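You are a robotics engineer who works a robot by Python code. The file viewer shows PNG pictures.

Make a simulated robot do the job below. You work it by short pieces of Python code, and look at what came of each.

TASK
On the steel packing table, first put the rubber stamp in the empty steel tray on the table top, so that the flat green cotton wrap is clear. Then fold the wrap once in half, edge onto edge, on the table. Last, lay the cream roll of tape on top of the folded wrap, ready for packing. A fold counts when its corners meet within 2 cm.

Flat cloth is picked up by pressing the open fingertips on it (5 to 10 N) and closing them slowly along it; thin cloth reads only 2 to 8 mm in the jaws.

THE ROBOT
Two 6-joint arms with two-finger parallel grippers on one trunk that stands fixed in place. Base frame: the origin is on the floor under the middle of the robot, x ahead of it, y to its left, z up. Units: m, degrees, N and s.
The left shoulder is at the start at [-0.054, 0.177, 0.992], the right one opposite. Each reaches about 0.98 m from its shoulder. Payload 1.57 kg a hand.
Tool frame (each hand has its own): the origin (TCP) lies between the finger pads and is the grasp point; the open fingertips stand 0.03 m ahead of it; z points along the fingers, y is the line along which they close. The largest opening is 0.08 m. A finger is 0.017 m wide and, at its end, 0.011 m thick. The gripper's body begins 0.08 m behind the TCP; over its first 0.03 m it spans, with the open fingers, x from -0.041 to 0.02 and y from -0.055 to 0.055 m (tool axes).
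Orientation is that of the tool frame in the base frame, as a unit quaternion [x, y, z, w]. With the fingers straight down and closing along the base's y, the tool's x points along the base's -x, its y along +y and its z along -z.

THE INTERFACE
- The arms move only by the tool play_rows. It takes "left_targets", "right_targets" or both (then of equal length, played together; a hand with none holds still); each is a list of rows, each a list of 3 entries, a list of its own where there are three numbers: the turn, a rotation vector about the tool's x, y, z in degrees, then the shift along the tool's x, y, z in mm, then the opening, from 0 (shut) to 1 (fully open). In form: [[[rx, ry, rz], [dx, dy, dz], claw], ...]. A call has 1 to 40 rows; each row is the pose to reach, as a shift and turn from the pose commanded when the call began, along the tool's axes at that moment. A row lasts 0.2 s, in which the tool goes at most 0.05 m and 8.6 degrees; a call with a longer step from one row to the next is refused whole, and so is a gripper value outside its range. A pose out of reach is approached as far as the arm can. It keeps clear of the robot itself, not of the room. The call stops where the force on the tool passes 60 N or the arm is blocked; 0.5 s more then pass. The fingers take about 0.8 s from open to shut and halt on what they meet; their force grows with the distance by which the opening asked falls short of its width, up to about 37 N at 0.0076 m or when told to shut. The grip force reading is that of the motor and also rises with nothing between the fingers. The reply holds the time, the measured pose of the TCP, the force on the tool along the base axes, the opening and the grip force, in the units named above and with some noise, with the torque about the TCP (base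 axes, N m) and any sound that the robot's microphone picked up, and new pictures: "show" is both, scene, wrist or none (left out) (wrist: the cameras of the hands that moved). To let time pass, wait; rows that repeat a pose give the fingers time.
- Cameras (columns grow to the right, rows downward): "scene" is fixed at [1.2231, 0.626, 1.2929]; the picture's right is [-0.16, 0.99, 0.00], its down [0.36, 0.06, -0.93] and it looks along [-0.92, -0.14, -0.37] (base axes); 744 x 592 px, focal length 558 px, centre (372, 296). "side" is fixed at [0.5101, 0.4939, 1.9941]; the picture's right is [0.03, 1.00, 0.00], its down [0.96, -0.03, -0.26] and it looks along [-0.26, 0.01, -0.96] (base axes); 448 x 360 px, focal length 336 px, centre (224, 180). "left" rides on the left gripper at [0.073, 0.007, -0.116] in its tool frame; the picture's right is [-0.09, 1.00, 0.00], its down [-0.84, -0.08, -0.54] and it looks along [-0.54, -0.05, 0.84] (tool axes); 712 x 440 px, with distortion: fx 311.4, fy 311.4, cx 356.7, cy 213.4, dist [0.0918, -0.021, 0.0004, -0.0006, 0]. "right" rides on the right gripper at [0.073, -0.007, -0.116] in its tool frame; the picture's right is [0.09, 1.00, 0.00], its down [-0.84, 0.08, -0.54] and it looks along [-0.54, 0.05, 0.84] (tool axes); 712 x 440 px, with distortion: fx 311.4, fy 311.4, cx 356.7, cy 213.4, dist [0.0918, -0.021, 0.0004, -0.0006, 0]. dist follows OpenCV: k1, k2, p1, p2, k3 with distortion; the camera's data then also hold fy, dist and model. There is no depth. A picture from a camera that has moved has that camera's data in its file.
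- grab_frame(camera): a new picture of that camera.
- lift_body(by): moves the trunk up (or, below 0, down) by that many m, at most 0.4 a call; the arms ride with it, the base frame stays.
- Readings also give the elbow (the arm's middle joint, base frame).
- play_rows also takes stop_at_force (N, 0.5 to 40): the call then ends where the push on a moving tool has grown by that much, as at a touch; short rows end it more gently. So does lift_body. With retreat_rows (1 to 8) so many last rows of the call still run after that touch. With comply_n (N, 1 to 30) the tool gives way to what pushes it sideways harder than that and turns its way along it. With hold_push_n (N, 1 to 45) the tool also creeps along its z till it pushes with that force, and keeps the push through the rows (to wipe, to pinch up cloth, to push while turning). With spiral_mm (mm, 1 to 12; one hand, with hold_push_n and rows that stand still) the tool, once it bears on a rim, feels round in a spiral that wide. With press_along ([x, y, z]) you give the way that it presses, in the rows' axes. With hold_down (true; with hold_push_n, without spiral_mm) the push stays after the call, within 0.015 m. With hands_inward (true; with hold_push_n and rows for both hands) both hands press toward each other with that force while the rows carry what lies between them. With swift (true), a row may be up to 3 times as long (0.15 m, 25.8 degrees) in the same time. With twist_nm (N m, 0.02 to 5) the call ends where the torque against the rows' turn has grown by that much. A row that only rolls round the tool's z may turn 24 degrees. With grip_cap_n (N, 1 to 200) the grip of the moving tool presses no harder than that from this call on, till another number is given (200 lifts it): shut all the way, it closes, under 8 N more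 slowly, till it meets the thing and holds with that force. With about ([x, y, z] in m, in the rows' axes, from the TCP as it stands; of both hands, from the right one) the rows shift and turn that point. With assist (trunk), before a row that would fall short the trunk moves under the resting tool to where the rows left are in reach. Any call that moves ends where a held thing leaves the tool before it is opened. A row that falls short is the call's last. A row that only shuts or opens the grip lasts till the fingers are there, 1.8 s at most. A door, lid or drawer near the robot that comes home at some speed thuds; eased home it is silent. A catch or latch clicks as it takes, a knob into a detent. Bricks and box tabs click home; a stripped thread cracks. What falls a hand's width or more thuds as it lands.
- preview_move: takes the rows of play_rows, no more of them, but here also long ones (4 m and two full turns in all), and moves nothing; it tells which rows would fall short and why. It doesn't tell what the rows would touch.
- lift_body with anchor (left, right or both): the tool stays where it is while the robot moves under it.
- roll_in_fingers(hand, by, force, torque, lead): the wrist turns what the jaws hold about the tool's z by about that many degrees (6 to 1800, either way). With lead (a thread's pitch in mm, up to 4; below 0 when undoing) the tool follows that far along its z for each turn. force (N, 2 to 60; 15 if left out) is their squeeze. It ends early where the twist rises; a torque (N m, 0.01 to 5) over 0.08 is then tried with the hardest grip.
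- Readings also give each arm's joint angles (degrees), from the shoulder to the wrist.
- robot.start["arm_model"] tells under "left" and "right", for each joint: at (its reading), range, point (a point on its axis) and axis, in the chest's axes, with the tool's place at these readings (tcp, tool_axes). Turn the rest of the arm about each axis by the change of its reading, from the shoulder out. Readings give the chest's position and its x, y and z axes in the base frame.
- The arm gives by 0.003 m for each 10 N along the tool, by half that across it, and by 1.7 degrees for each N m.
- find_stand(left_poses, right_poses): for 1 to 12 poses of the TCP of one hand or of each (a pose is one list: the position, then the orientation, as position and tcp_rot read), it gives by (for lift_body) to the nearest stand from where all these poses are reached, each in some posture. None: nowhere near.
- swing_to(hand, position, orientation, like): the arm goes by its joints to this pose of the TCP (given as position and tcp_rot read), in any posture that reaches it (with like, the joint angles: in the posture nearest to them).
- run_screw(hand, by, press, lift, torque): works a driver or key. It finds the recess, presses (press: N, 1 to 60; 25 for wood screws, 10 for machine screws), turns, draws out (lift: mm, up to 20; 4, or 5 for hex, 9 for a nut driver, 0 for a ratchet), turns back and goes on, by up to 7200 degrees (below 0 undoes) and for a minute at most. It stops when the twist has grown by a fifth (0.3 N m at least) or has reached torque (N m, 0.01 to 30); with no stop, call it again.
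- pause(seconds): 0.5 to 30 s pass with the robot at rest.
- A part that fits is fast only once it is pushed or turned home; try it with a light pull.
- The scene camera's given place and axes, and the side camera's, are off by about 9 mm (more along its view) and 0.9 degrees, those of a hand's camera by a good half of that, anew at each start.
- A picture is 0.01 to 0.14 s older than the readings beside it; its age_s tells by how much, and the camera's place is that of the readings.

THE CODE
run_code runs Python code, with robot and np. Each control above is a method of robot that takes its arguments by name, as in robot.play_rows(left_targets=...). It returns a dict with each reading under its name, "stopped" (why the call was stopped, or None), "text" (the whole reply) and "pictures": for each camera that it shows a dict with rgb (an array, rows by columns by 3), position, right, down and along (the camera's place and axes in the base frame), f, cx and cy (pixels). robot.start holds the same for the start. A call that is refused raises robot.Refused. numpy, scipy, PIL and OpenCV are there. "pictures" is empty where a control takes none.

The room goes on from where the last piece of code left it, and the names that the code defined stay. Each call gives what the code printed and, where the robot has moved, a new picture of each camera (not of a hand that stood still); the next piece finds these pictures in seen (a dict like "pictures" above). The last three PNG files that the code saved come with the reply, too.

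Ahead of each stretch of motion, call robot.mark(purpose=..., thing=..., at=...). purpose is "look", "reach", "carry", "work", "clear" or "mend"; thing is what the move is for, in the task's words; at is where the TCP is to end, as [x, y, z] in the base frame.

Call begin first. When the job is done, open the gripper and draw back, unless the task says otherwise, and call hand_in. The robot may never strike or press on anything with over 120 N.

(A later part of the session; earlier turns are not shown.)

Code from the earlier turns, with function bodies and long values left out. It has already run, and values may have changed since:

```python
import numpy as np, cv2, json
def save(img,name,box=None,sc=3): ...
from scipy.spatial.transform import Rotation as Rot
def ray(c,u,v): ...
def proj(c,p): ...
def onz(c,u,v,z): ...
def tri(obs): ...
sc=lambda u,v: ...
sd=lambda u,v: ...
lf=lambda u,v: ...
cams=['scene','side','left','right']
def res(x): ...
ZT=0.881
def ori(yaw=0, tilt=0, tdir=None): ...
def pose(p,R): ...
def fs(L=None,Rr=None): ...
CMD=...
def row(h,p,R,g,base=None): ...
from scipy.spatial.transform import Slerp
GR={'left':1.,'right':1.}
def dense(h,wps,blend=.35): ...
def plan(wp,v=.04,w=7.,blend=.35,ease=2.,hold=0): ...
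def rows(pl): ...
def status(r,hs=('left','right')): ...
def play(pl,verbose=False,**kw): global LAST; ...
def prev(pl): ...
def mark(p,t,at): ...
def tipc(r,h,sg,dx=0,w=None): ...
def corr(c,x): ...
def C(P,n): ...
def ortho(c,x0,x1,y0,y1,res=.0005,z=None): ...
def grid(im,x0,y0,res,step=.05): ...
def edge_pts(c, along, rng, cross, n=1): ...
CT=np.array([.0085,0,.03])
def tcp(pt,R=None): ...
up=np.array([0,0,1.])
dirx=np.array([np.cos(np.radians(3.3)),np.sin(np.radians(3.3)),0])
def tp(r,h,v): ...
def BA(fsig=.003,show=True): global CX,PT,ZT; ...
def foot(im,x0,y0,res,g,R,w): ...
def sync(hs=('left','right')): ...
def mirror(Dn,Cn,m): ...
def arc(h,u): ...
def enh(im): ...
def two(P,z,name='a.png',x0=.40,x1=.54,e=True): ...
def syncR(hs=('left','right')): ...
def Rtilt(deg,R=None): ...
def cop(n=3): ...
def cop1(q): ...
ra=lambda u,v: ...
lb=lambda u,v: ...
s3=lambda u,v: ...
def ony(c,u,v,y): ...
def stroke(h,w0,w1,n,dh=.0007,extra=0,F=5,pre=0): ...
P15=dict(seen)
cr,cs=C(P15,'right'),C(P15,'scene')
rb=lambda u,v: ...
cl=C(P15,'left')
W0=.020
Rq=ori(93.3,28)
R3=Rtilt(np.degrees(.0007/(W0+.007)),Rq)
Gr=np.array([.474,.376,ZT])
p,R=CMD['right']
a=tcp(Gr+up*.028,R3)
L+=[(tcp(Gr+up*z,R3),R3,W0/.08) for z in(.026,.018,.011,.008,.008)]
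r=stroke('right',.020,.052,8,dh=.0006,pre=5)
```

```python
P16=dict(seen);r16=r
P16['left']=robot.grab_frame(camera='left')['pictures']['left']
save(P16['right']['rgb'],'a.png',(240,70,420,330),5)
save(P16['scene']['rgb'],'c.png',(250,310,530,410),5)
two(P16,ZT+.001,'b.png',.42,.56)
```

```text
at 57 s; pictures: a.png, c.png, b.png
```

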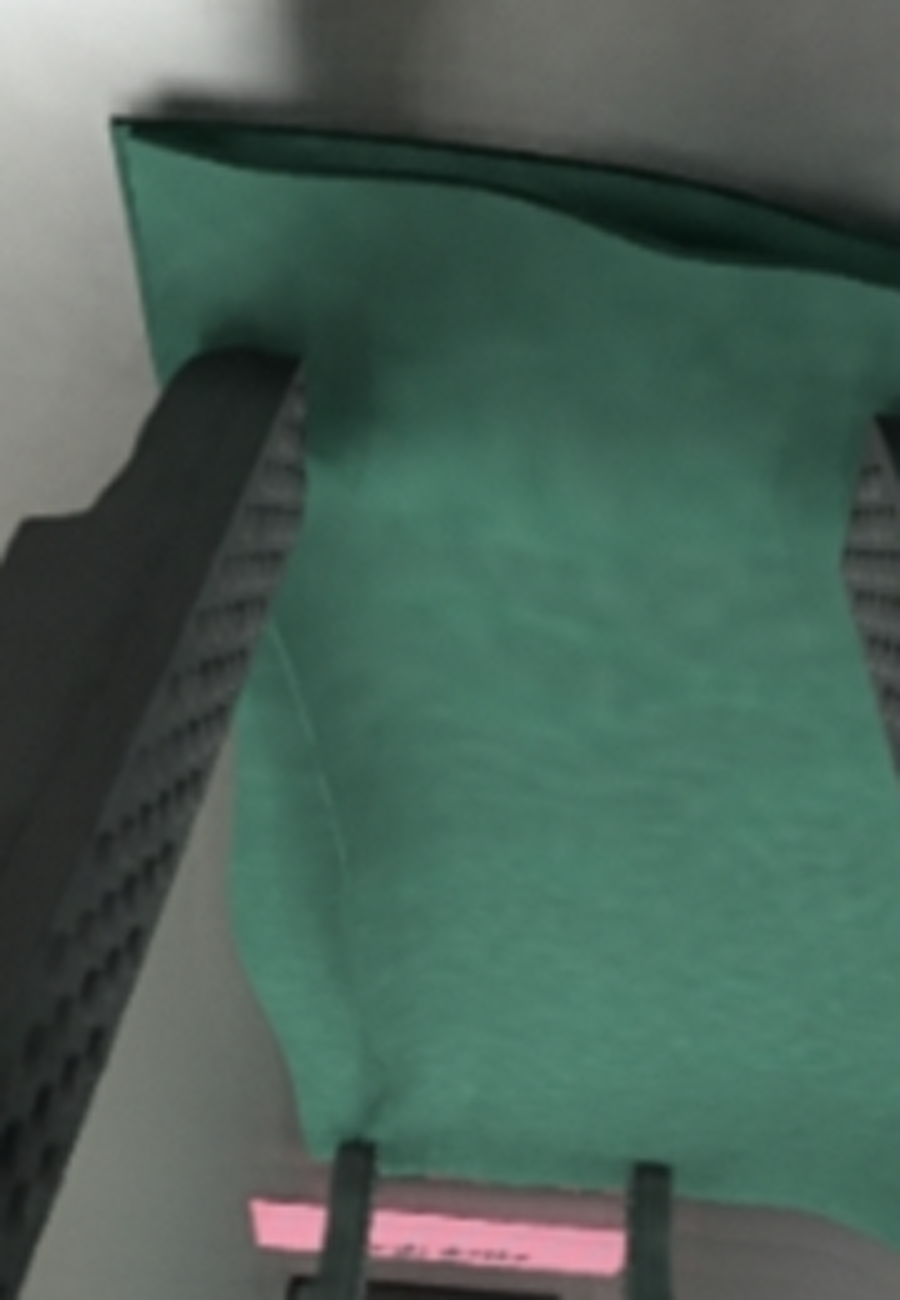

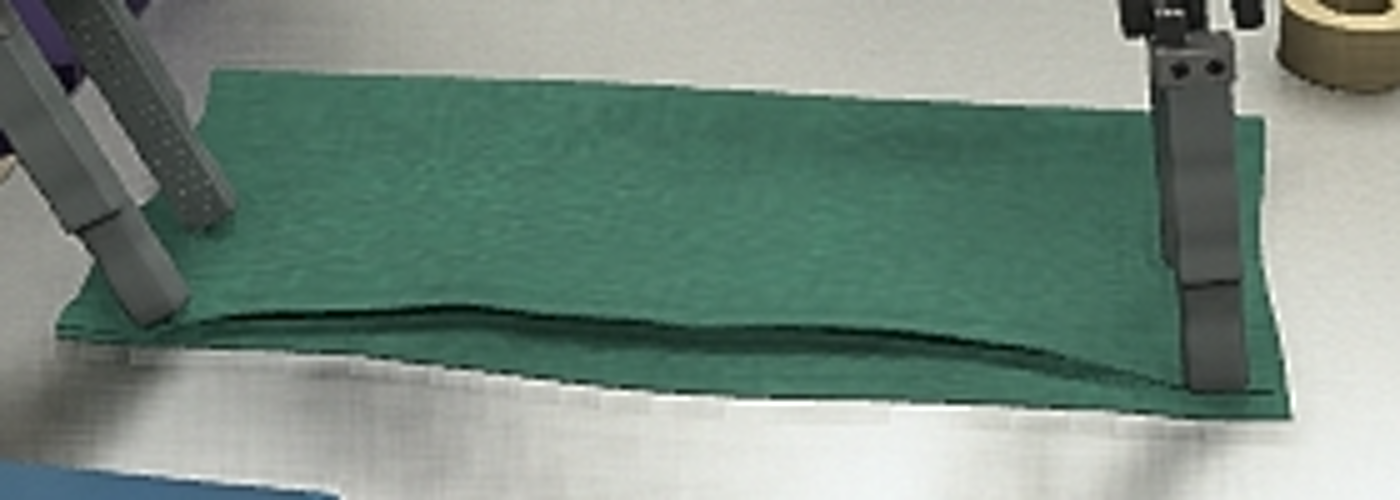

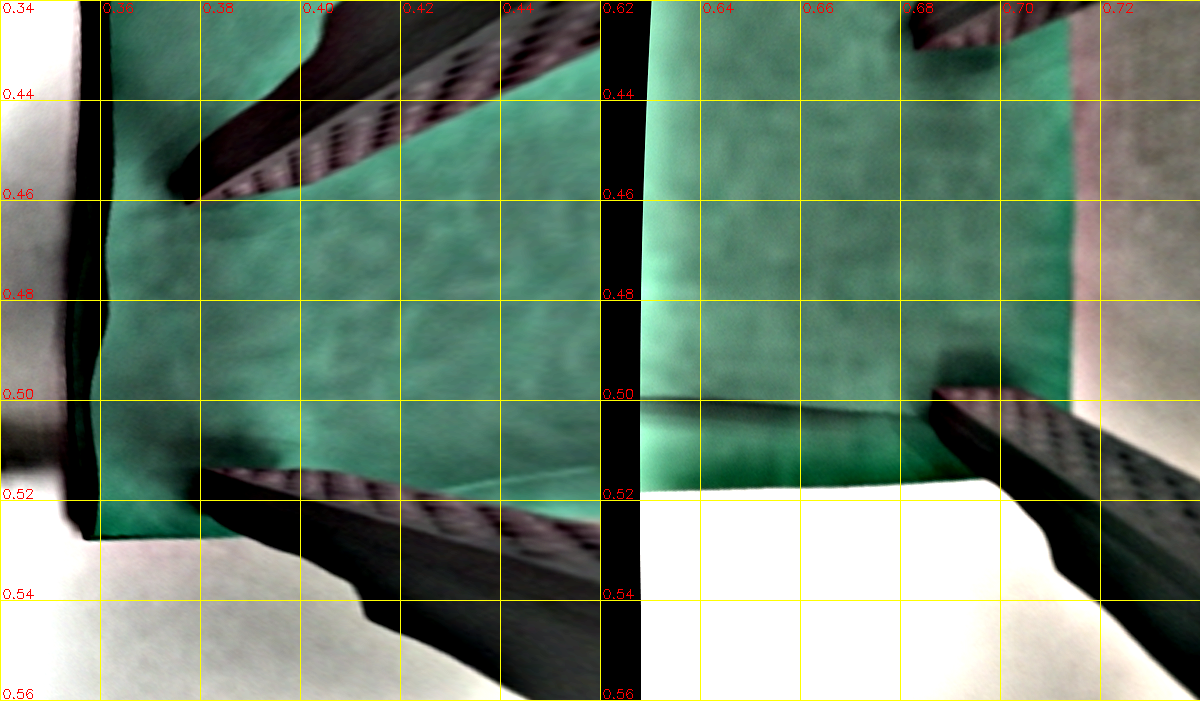

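```python
syncR(('left',))
p,R=CMD['left']
mark('clear','green cotton wrap',p+up*.035)
r=play(plan({'left':[(p+up*.035,R,GR['left'])]},v=.014,ease=1))
P17=dict(r['pictures'])
```

```text
t 58.3 stopped None
left [0.4627 0.689  0.9454] cmd [0.4627 0.6894 0.9471] dR [ 0.1 -0.1 -0.1] F [-0.9, 0.0, 0.0] w 0.0663 gf 0.1 j [44.8, 52.1, 0.0, 84.3, 0.1, 78.7, 48.9]
at 58 s; pictures: scene, left, side
```

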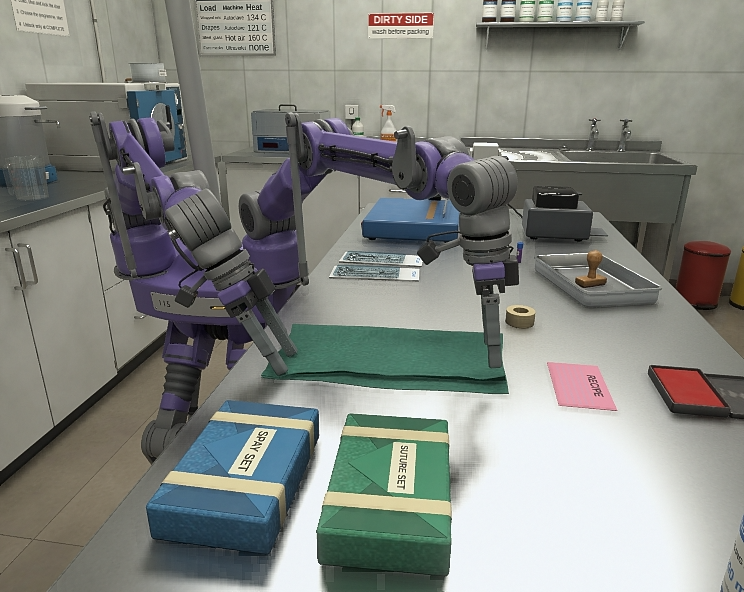

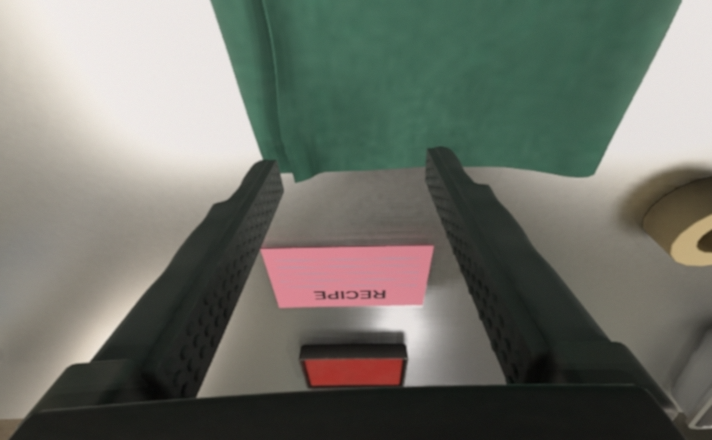

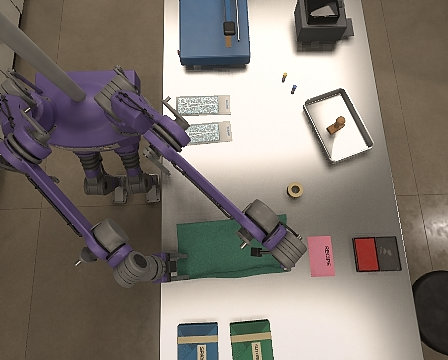

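```python
P17=dict(seen);r17=r
P17['right']=robot.grab_frame(camera='right')['pictures']['right']
save(P17['left']['rgb'],'a.png',(170,0,390,220),5)
save(P17['scene']['rgb'],'c.png',(250,310,530,410),5)
save(P17['right']['rgb'],'b.png',(270,170,400,330),7)
```

```text
at 58 s; pictures: a.png, c.png, b.png
```

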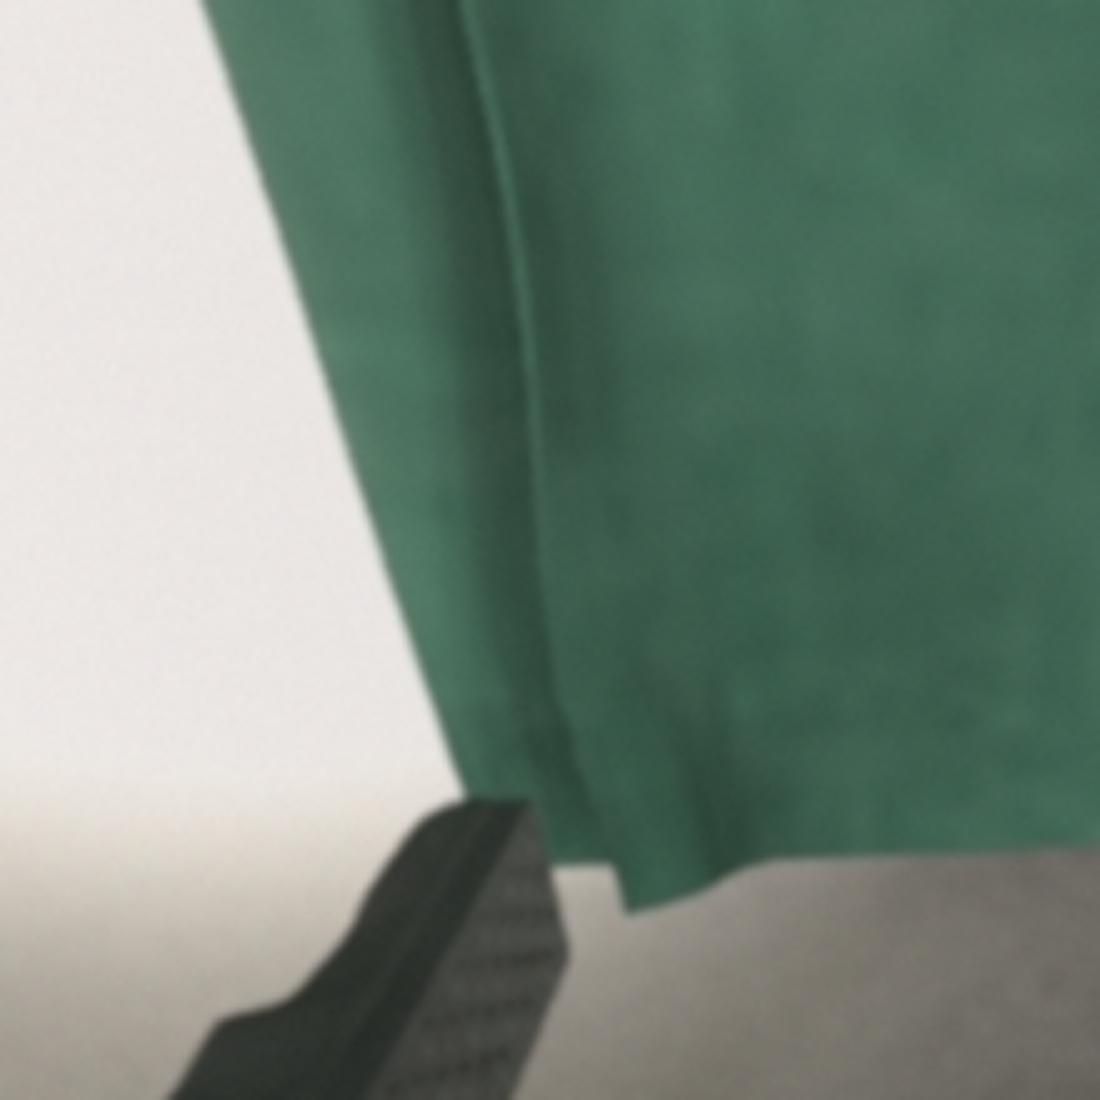

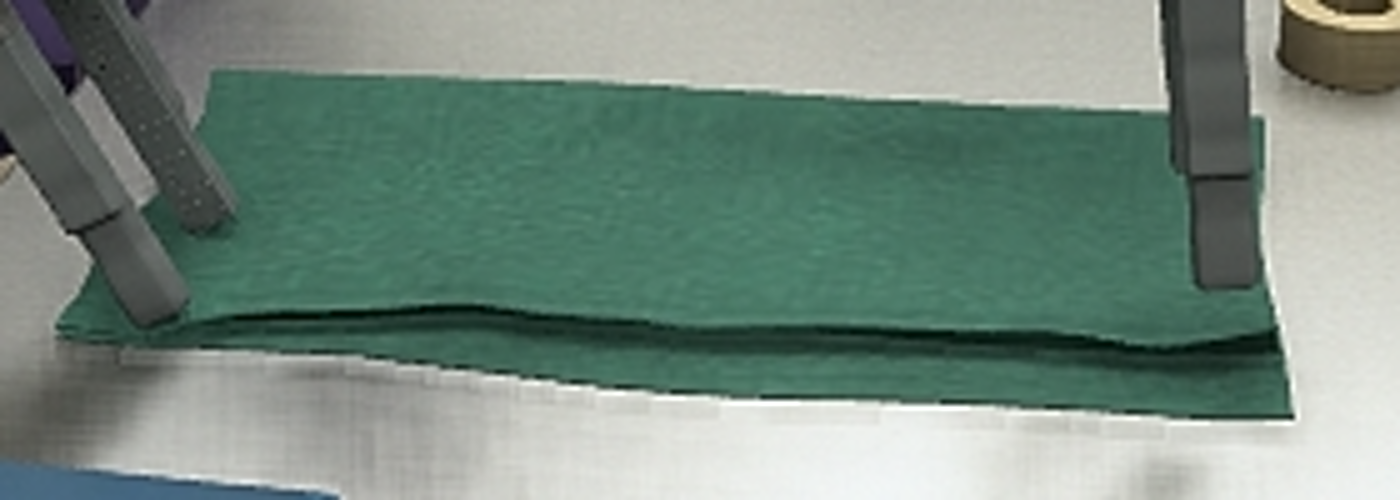

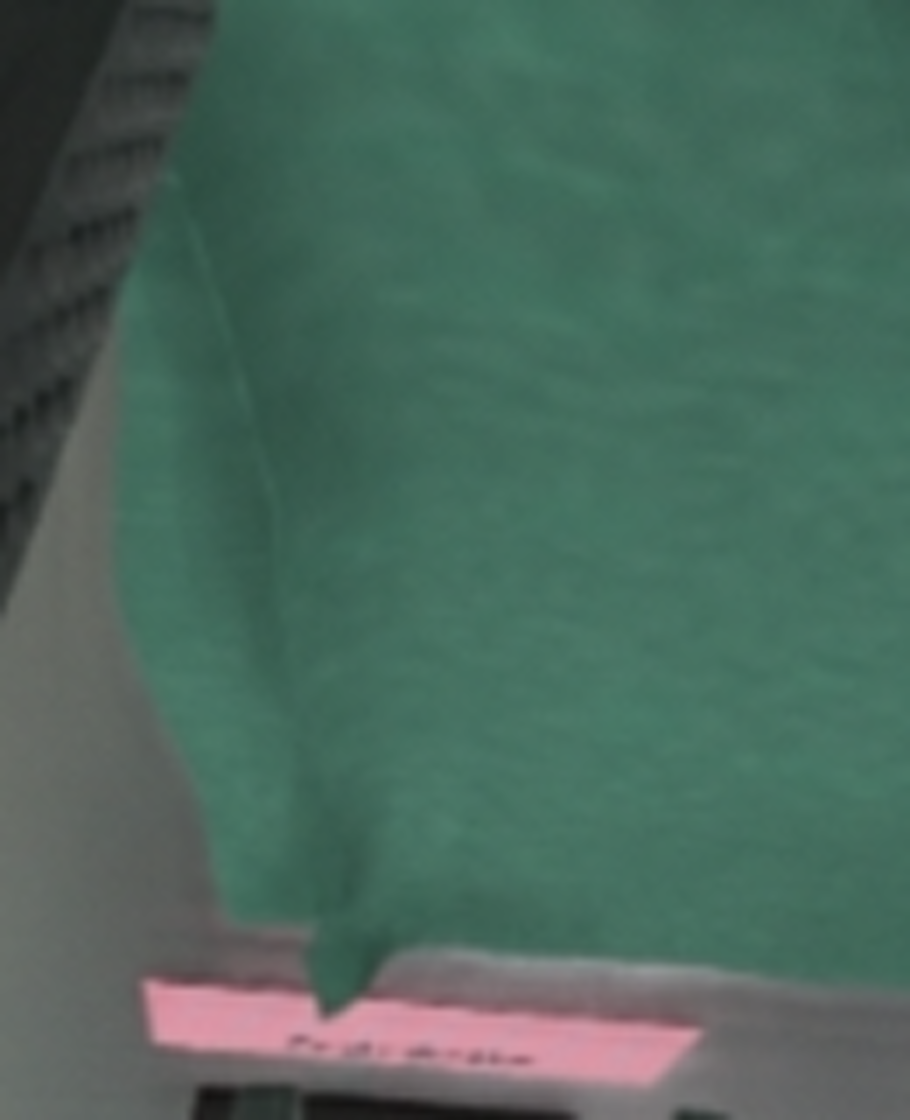

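```python
cl,cr,cs=C(P17,'left'),C(P17,'right'),C(P17,'scene')
la=lambda u,v:(170+u/5,v/5)
Bu=tri([(cl,la(627,913)),(cr,(270+327/7,170+1020/7)),(cs,s3(1278,326))]);print('upper corner',Bu)
Cl=onz(cs,*s3(1294,420),ZT);print('lower',Cl,onz(cl,*la(494,868),ZT),'dist',np.linalg.norm(Bu[0]-Cl))
top=np.array([s3(*q) for q in[(700,326),(830,325),(950,330),(1060,332),(1110,341),(1160,347),(1220,337),(1278,326)]])
for uv in [(465,0),(500,170),(530,380),(545,620),(585,790),(627,913)]:
    best=min(((abs(np.interp(proj(cs,onz(cl,*la(*uv),ZT+z))[0],top[:,0],top[:,1])-proj(cs,onz(cl,*la(*uv),ZT+z))[1]),z) for z in np.arange(0,.03,.0005)))
    print(uv,onz(cl,*la(*uv),ZT+best[1]),'h',best[1])
for uv in [(200,0),(330,380),(420,650)]: print('lower edge',onz(cl,*la(*uv),ZT))
print('base',onz(cl,*la(770,862),ZT+.002))
```

```text
upper corner (array([0.4941, 0.7109, 0.8993]), [array([ 1. , -0.5]), array([-0.5, -0. ]), array([ 0.1, -0.2])])
lower [0.5157 0.7154 0.8813] [0.5139 0.7168 0.8813] dist 0.028507055948149555
(465, 0) [0.4952 0.6323 0.8908] h 0.0095
(500, 170) [0.4949 0.6433 0.8913] h 0.01
(530, 380) [0.4959 0.6592 0.8913] h 0.01
(545, 620) [0.4988 0.681  0.8923] h 0.011
(585, 790) [0.4973 0.6977 0.8963] h 0.015
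(627, 913) [0.4947 0.7112 0.8993] h 0.018000000000000002
lower edge [0.5188 0.6334 0.8813]
lower edge [0.5171 0.6621 0.8813]
lower edge [0.5157 0.6891 0.8813]
base [0.4808 0.7155 0.8833]
at 58 s; pictures: none, as the robot has not moved
```

```python
q=robot.pause(seconds=20);print(q['right_mean force'])
P18={c:robot.grab_frame(camera=c)['pictures'][c] for c in cams}
a=np.hstack([P17['right']['rgb'][170:330,270:400],P18['right']['rgb'][170:330,270:400]]);save(a,'a.png',sc=5)
a=np.hstack([P17['left']['rgb'][0:220,200:350],P18['left']['rgb'][0:220,200:350]]);save(a,'b.png',sc=4)
a=np.hstack([P17['right']['rgb'][110:190,560:712],P18['right']['rgb'][110:190,560:712]]);save(a,'c.png',sc=5)
```

```text
[-0.68, -0.25, 4.5]
at 78 s; pictures: scene, side, a.png, b.png, c.png
```

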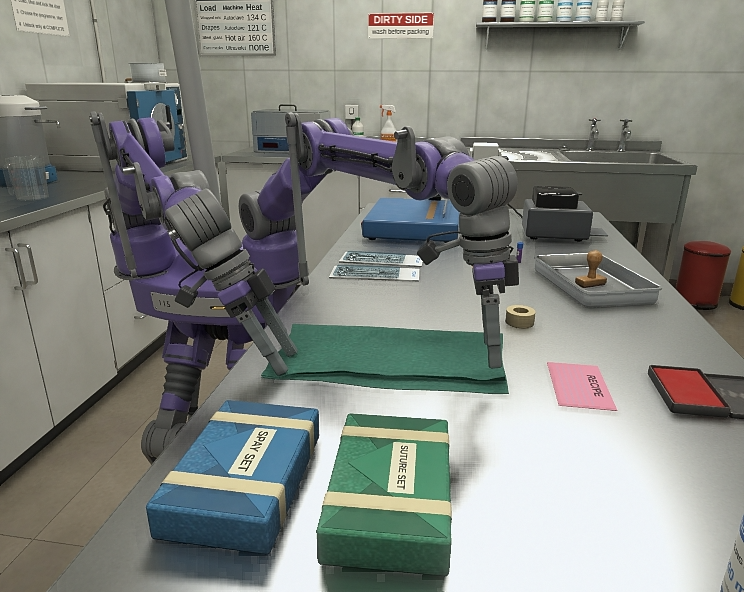

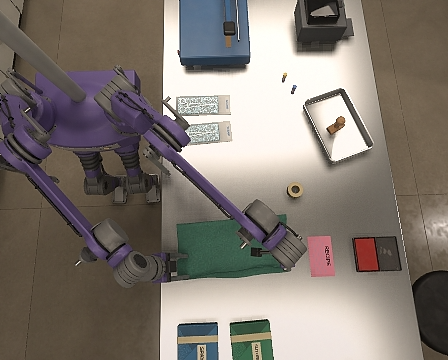

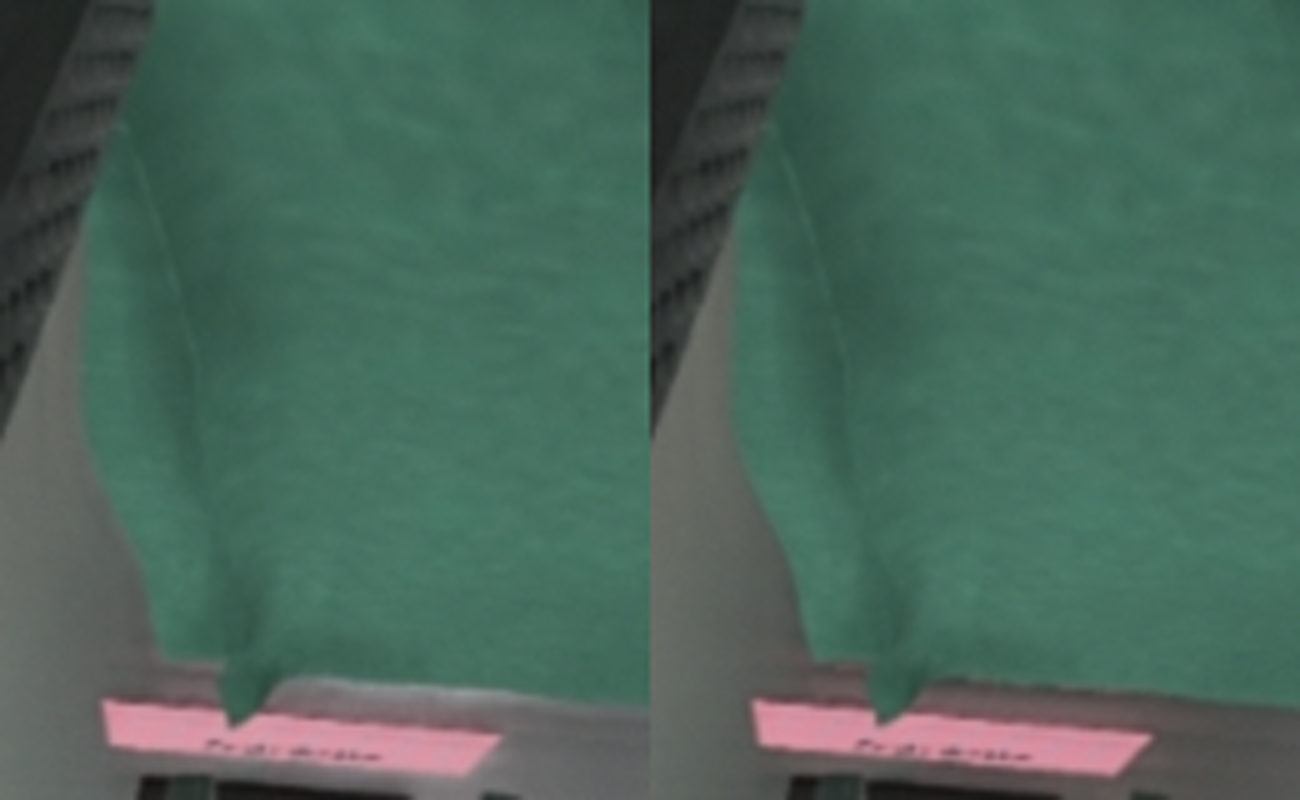

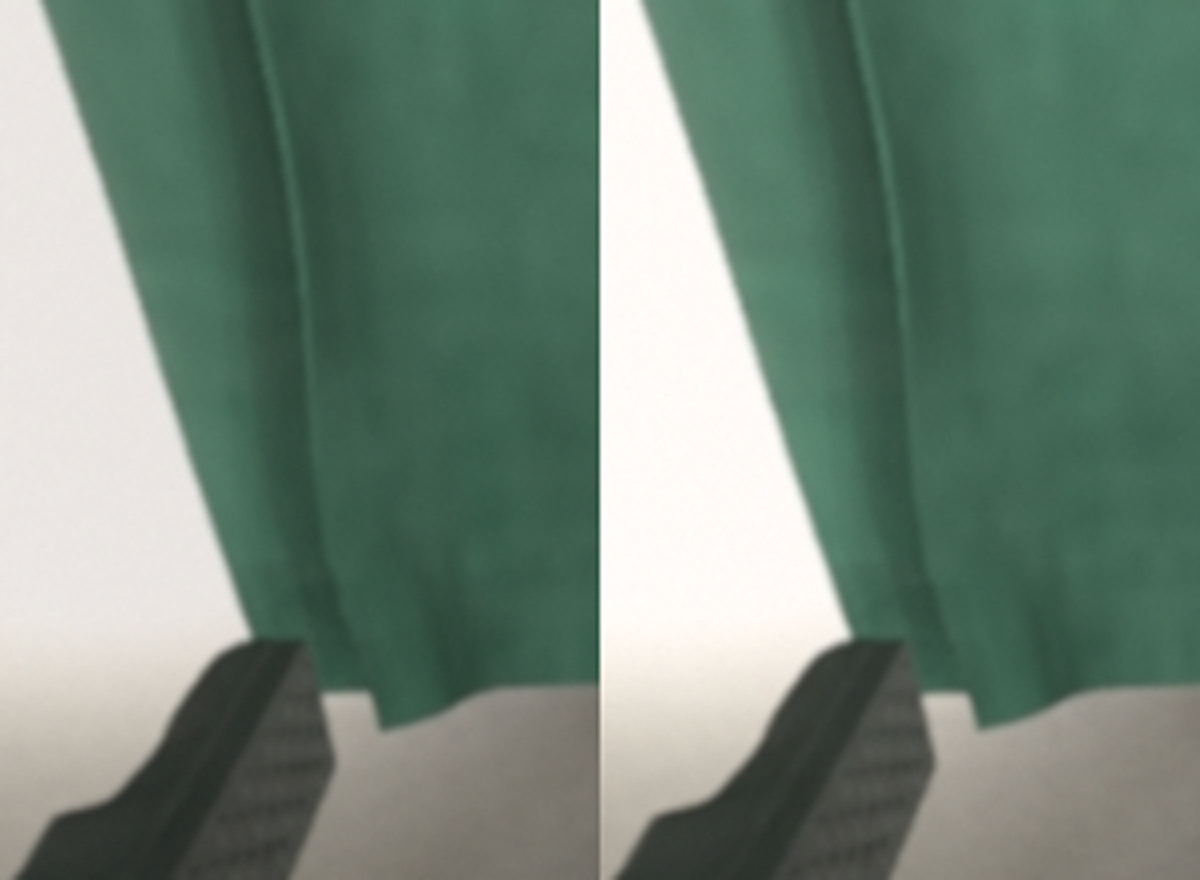

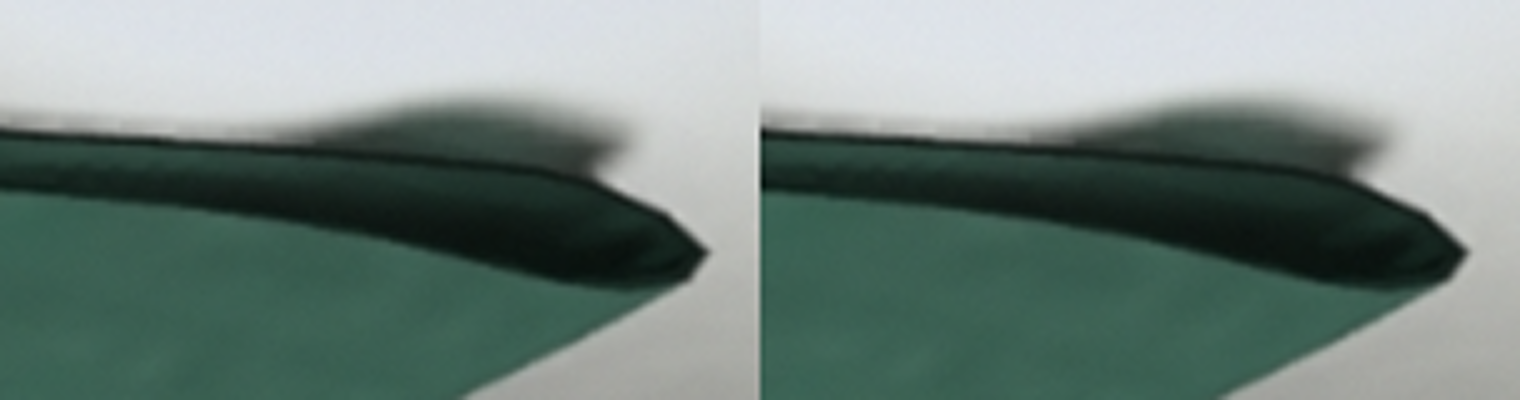

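```python
LAST=q;syncR(('left',))
Rg=ori(93.3,20);W0=.026
Gl=np.array([.4955,.690,ZT])
p,R=CMD['left'];g0=GR['left']
mark('mend','green cotton wrap',tcp(Gl+up*.005,Rg))
a=tcp(Gl+up*.030,Rg)
L=[(p+(a-p)*k,Slerp([0,1],Rot.concatenate([R,Rg]))(k),g0+(W0/.08-g0)*k) for k in(.15,.4,.65,.88,1)]
L+=[(tcp(Gl+up*z,Rg),Rg,W0/.08) for z in(.023,.015,.010,.007,.007)]
if 'every row' in prev({'left':L}):
    r=play({'left':L});print(tp(r,'left',CT)-[0,0,ZT])
```

```text
10 rows: every row is in reach
t 80.5 stopped None
left [0.4965 0.6893 0.919 ] cmd [0.4956 0.6877 0.9194] dR [0.  0.2 0.2] F [0.0, -0.8, 0.8] w 0.0258 gf 0.0 j [39.6, 52.2, 0.0, 89.9, -11.4, 72.3, 56.7]
[0.4964 0.6915 0.0066]
at 81 s; pictures: scene, left, side
```

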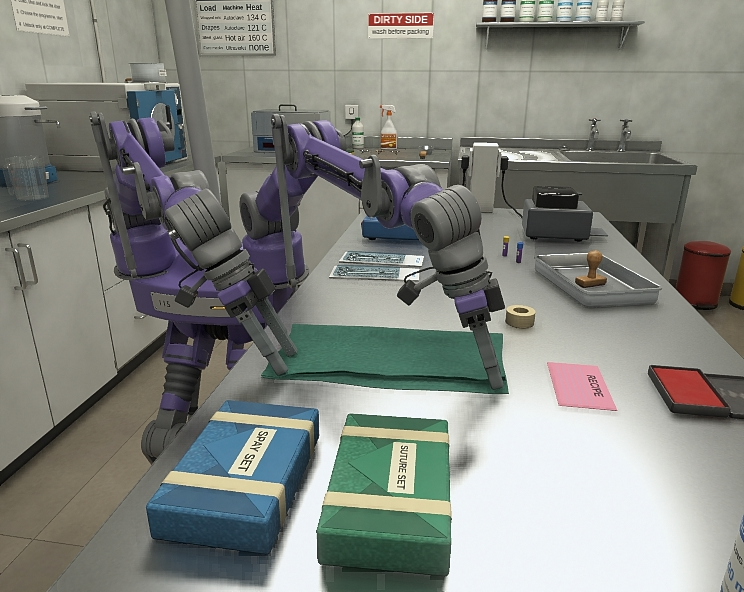

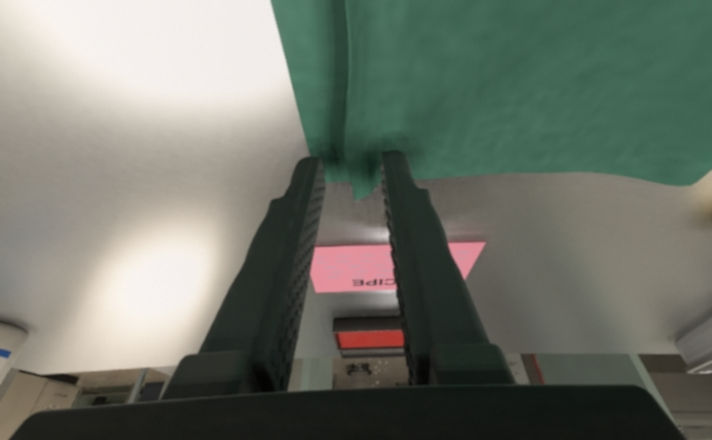

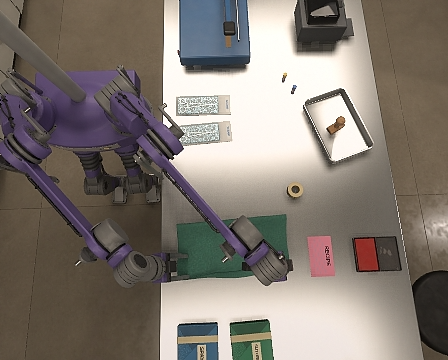

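```python
syncR(('left',))
p,R=CMD['left']
p=p-up*.0015-dirx*.0015
r=play({'left':[(p,R,.25),(p,R,0)]},show='wrist');print(tp(r,'left',CT)-[0,0,ZT])
P19=r['pictures'];r19=r
if r['left_gripper_width']>.0005:
    L=[(p+dirx*a+up*b,R,0) for a,b in[(.002,.004),(.006,.009),(.011,.011),(.015,.008),(.018,.004),(.018,.004)]]
    r=play({'left':L});print(tp(r,'left',CT)-[0,0,ZT])
```

```text
t 81.2 stopped None
left [0.4937 0.6891 0.9172] cmd [0.495  0.6892 0.9175] dR [ 0.1 -0.1 -0. ] F [0.1, -0.7, 0.2] w 0.0015 gf 37.2 j [39.7, 51.6, 0.0, 90.7, -11.3, 72.2, 56.6]
[0.4936 0.6913 0.0048]
t 82.6 stopped None
left [0.5122 0.6892 0.9231] cmd [0.513  0.6902 0.9215] dR [0. 0. 0.] F [0.4, 0.4, 0.0] w 0.0015 gf 37.0 j [38.7, 56.0, 0.0, 85.6, -11.6, 72.4, 57.6]
[0.5121 0.6914 0.0107]
at 83 s; pictures: scene, left, side
```

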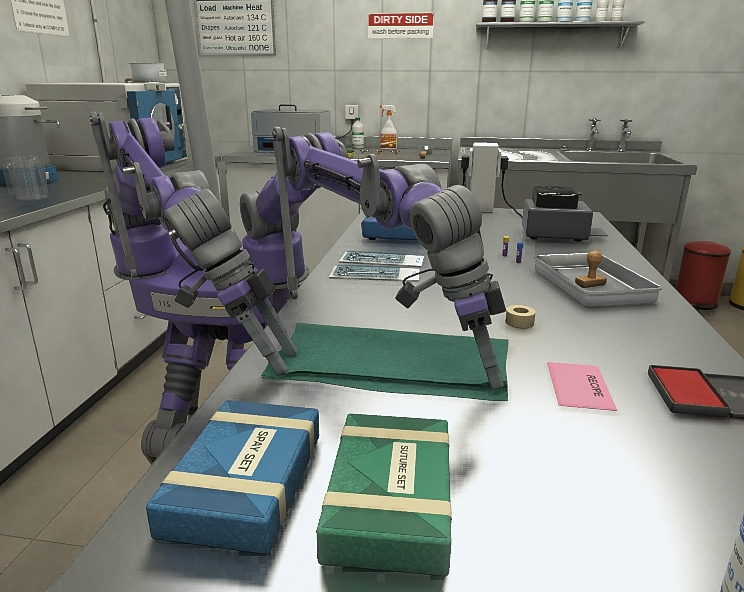

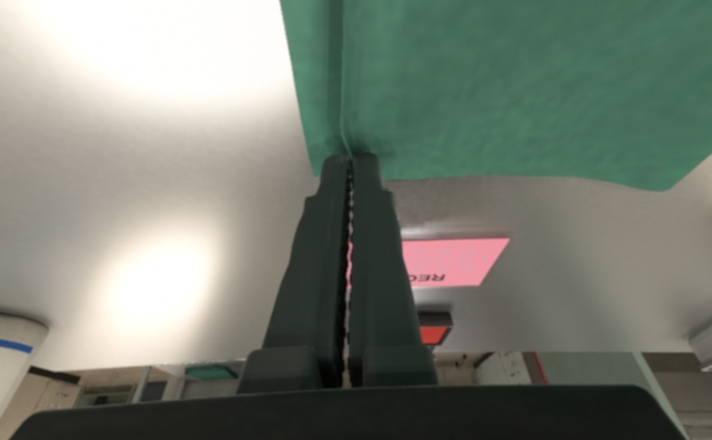

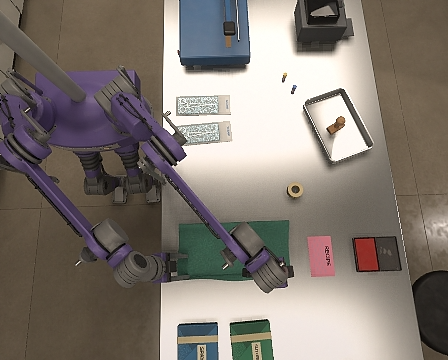

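```python
P20=dict(seen);r20=r
P20['right']=robot.grab_frame(camera='right')['pictures']['right']
save(P20['left']['rgb'],'a.png',(260,60,440,220),6)
save(P20['scene']['rgb'],'c.png',(250,310,530,410),5)
save(P20['right']['rgb'],'b.png',(240,70,420,340),5)
for P,q in ((P19,r19),(P20,r20)):
    cl=C(P,'left');im=ortho(cl,.49,.55,.66,.68,.0002).astype('f4').mean(1).mean(1)
    k=np.argmax(np.diff(im));print('lower edge x at y .67',.49+k*.0002,'tip',tp(q,'left',CT),'gap',.49+k*.0002-tp(q,'left',CT)[0])
```

```text
lower edge x at y .67 0.5192 tip [0.4936 0.6913 0.8861] gap 0.025591608461584592
lower edge x at y .67 0.533 tip [0.5121 0.6914 0.892 ] gap 0.02093430296976395
at 83 s; pictures: a.png, c.png, b.png
```

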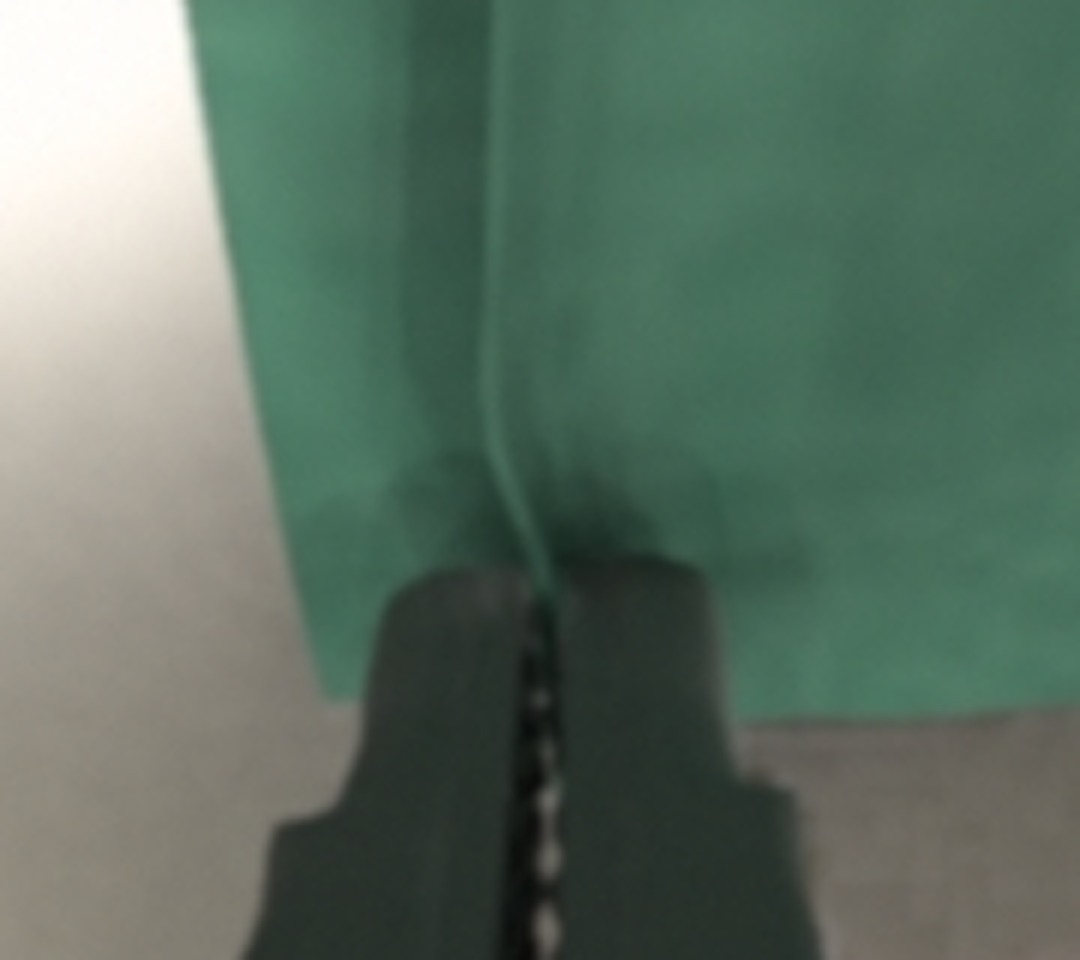

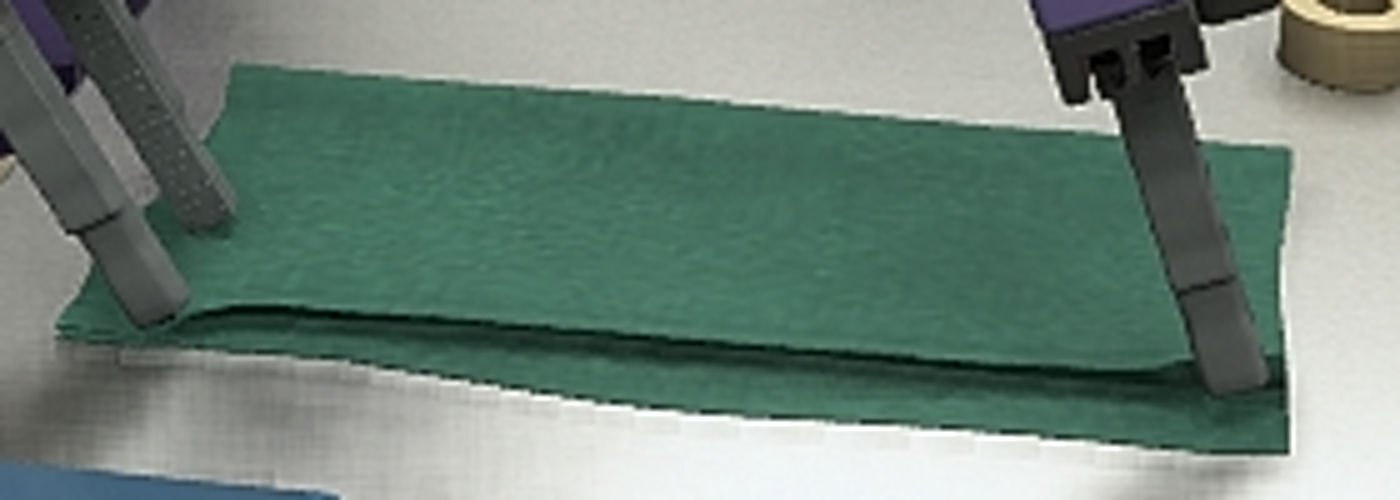

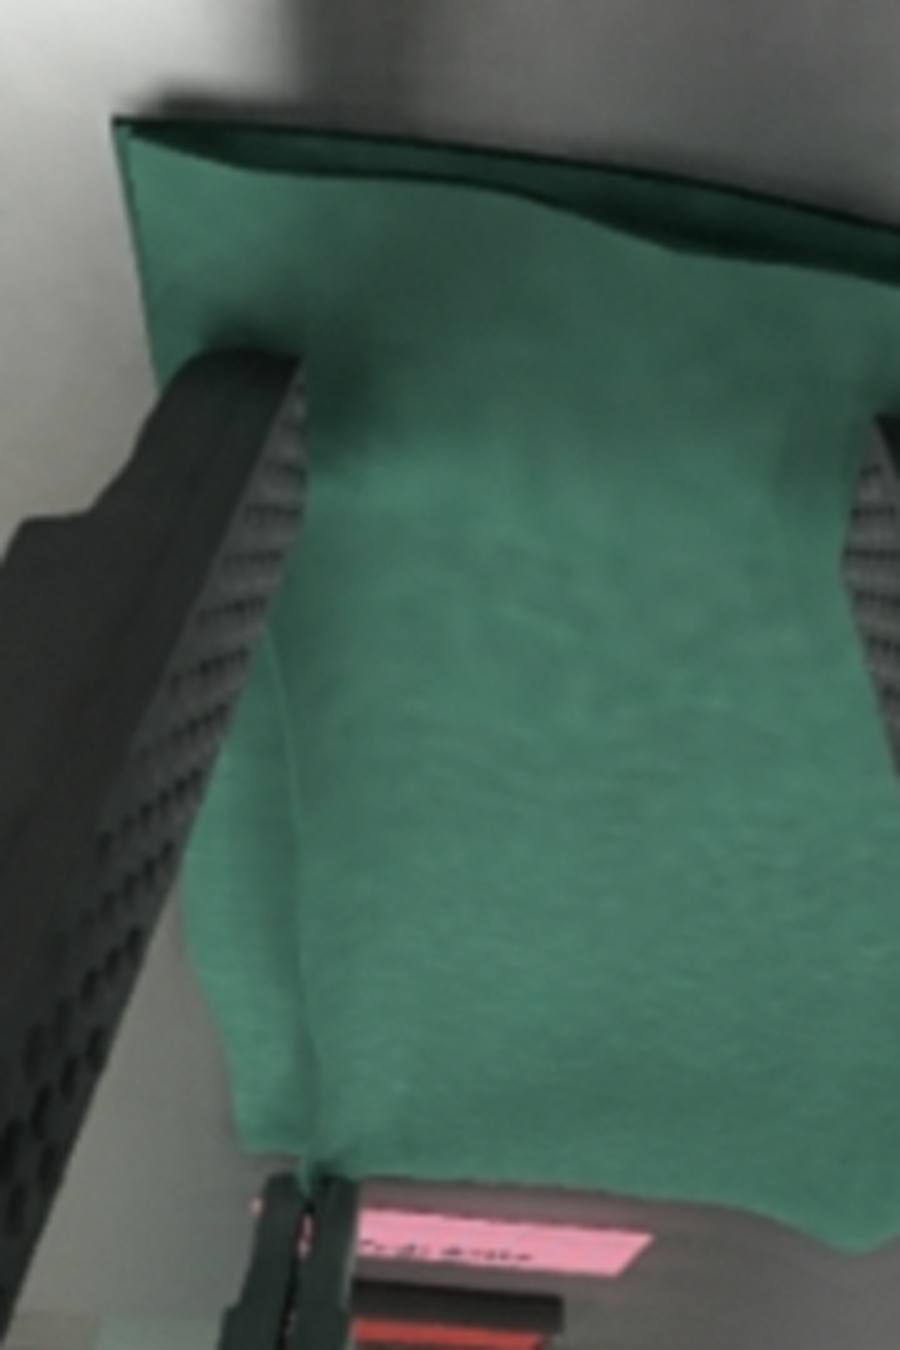

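```python
syncR(('left',))
p,R=CMD['left']
L=[(p-up*.003,R,0),(p-up*.003,R,.2)]+[(p+dirx*a+up*b,R,.2) for a,b in[(0,.004),(0,.013),(-.005,.019),(-.014,.020),(-.020,.018)]]
mark('mend','green cotton wrap',L[-1][0])
r=play({'left':L});print(tp(r,'left',CT)-[0,0,ZT])
P21=dict(r['pictures']);r21=r
for c in('left','right','scene'): P21[c]=robot.grab_frame(camera=c)['pictures'][c]
save(P21['left']['rgb'],'a.png',(220,0,420,220),5)
save(P21['scene']['rgb'],'c.png',(250,310,530,410),5)
save(P21['right']['rgb'],'b.png',(260,180,390,340),7)
```

```text
t 85.3 stopped None
left [0.4924 0.6893 0.9401] cmd [0.4922 0.688  0.9411] dR [ 0.1 -0.1 -0. ] F [0.1, -0.4, 0.0] w 0.0158 gf 0.0 j [40.0, 50.9, 0.0, 87.5, -11.2, 72.2, 56.3]
[0.4923 0.6915 0.0277]
at 85 s; pictures: scene, left, side, a.png, c.png, b.png
```

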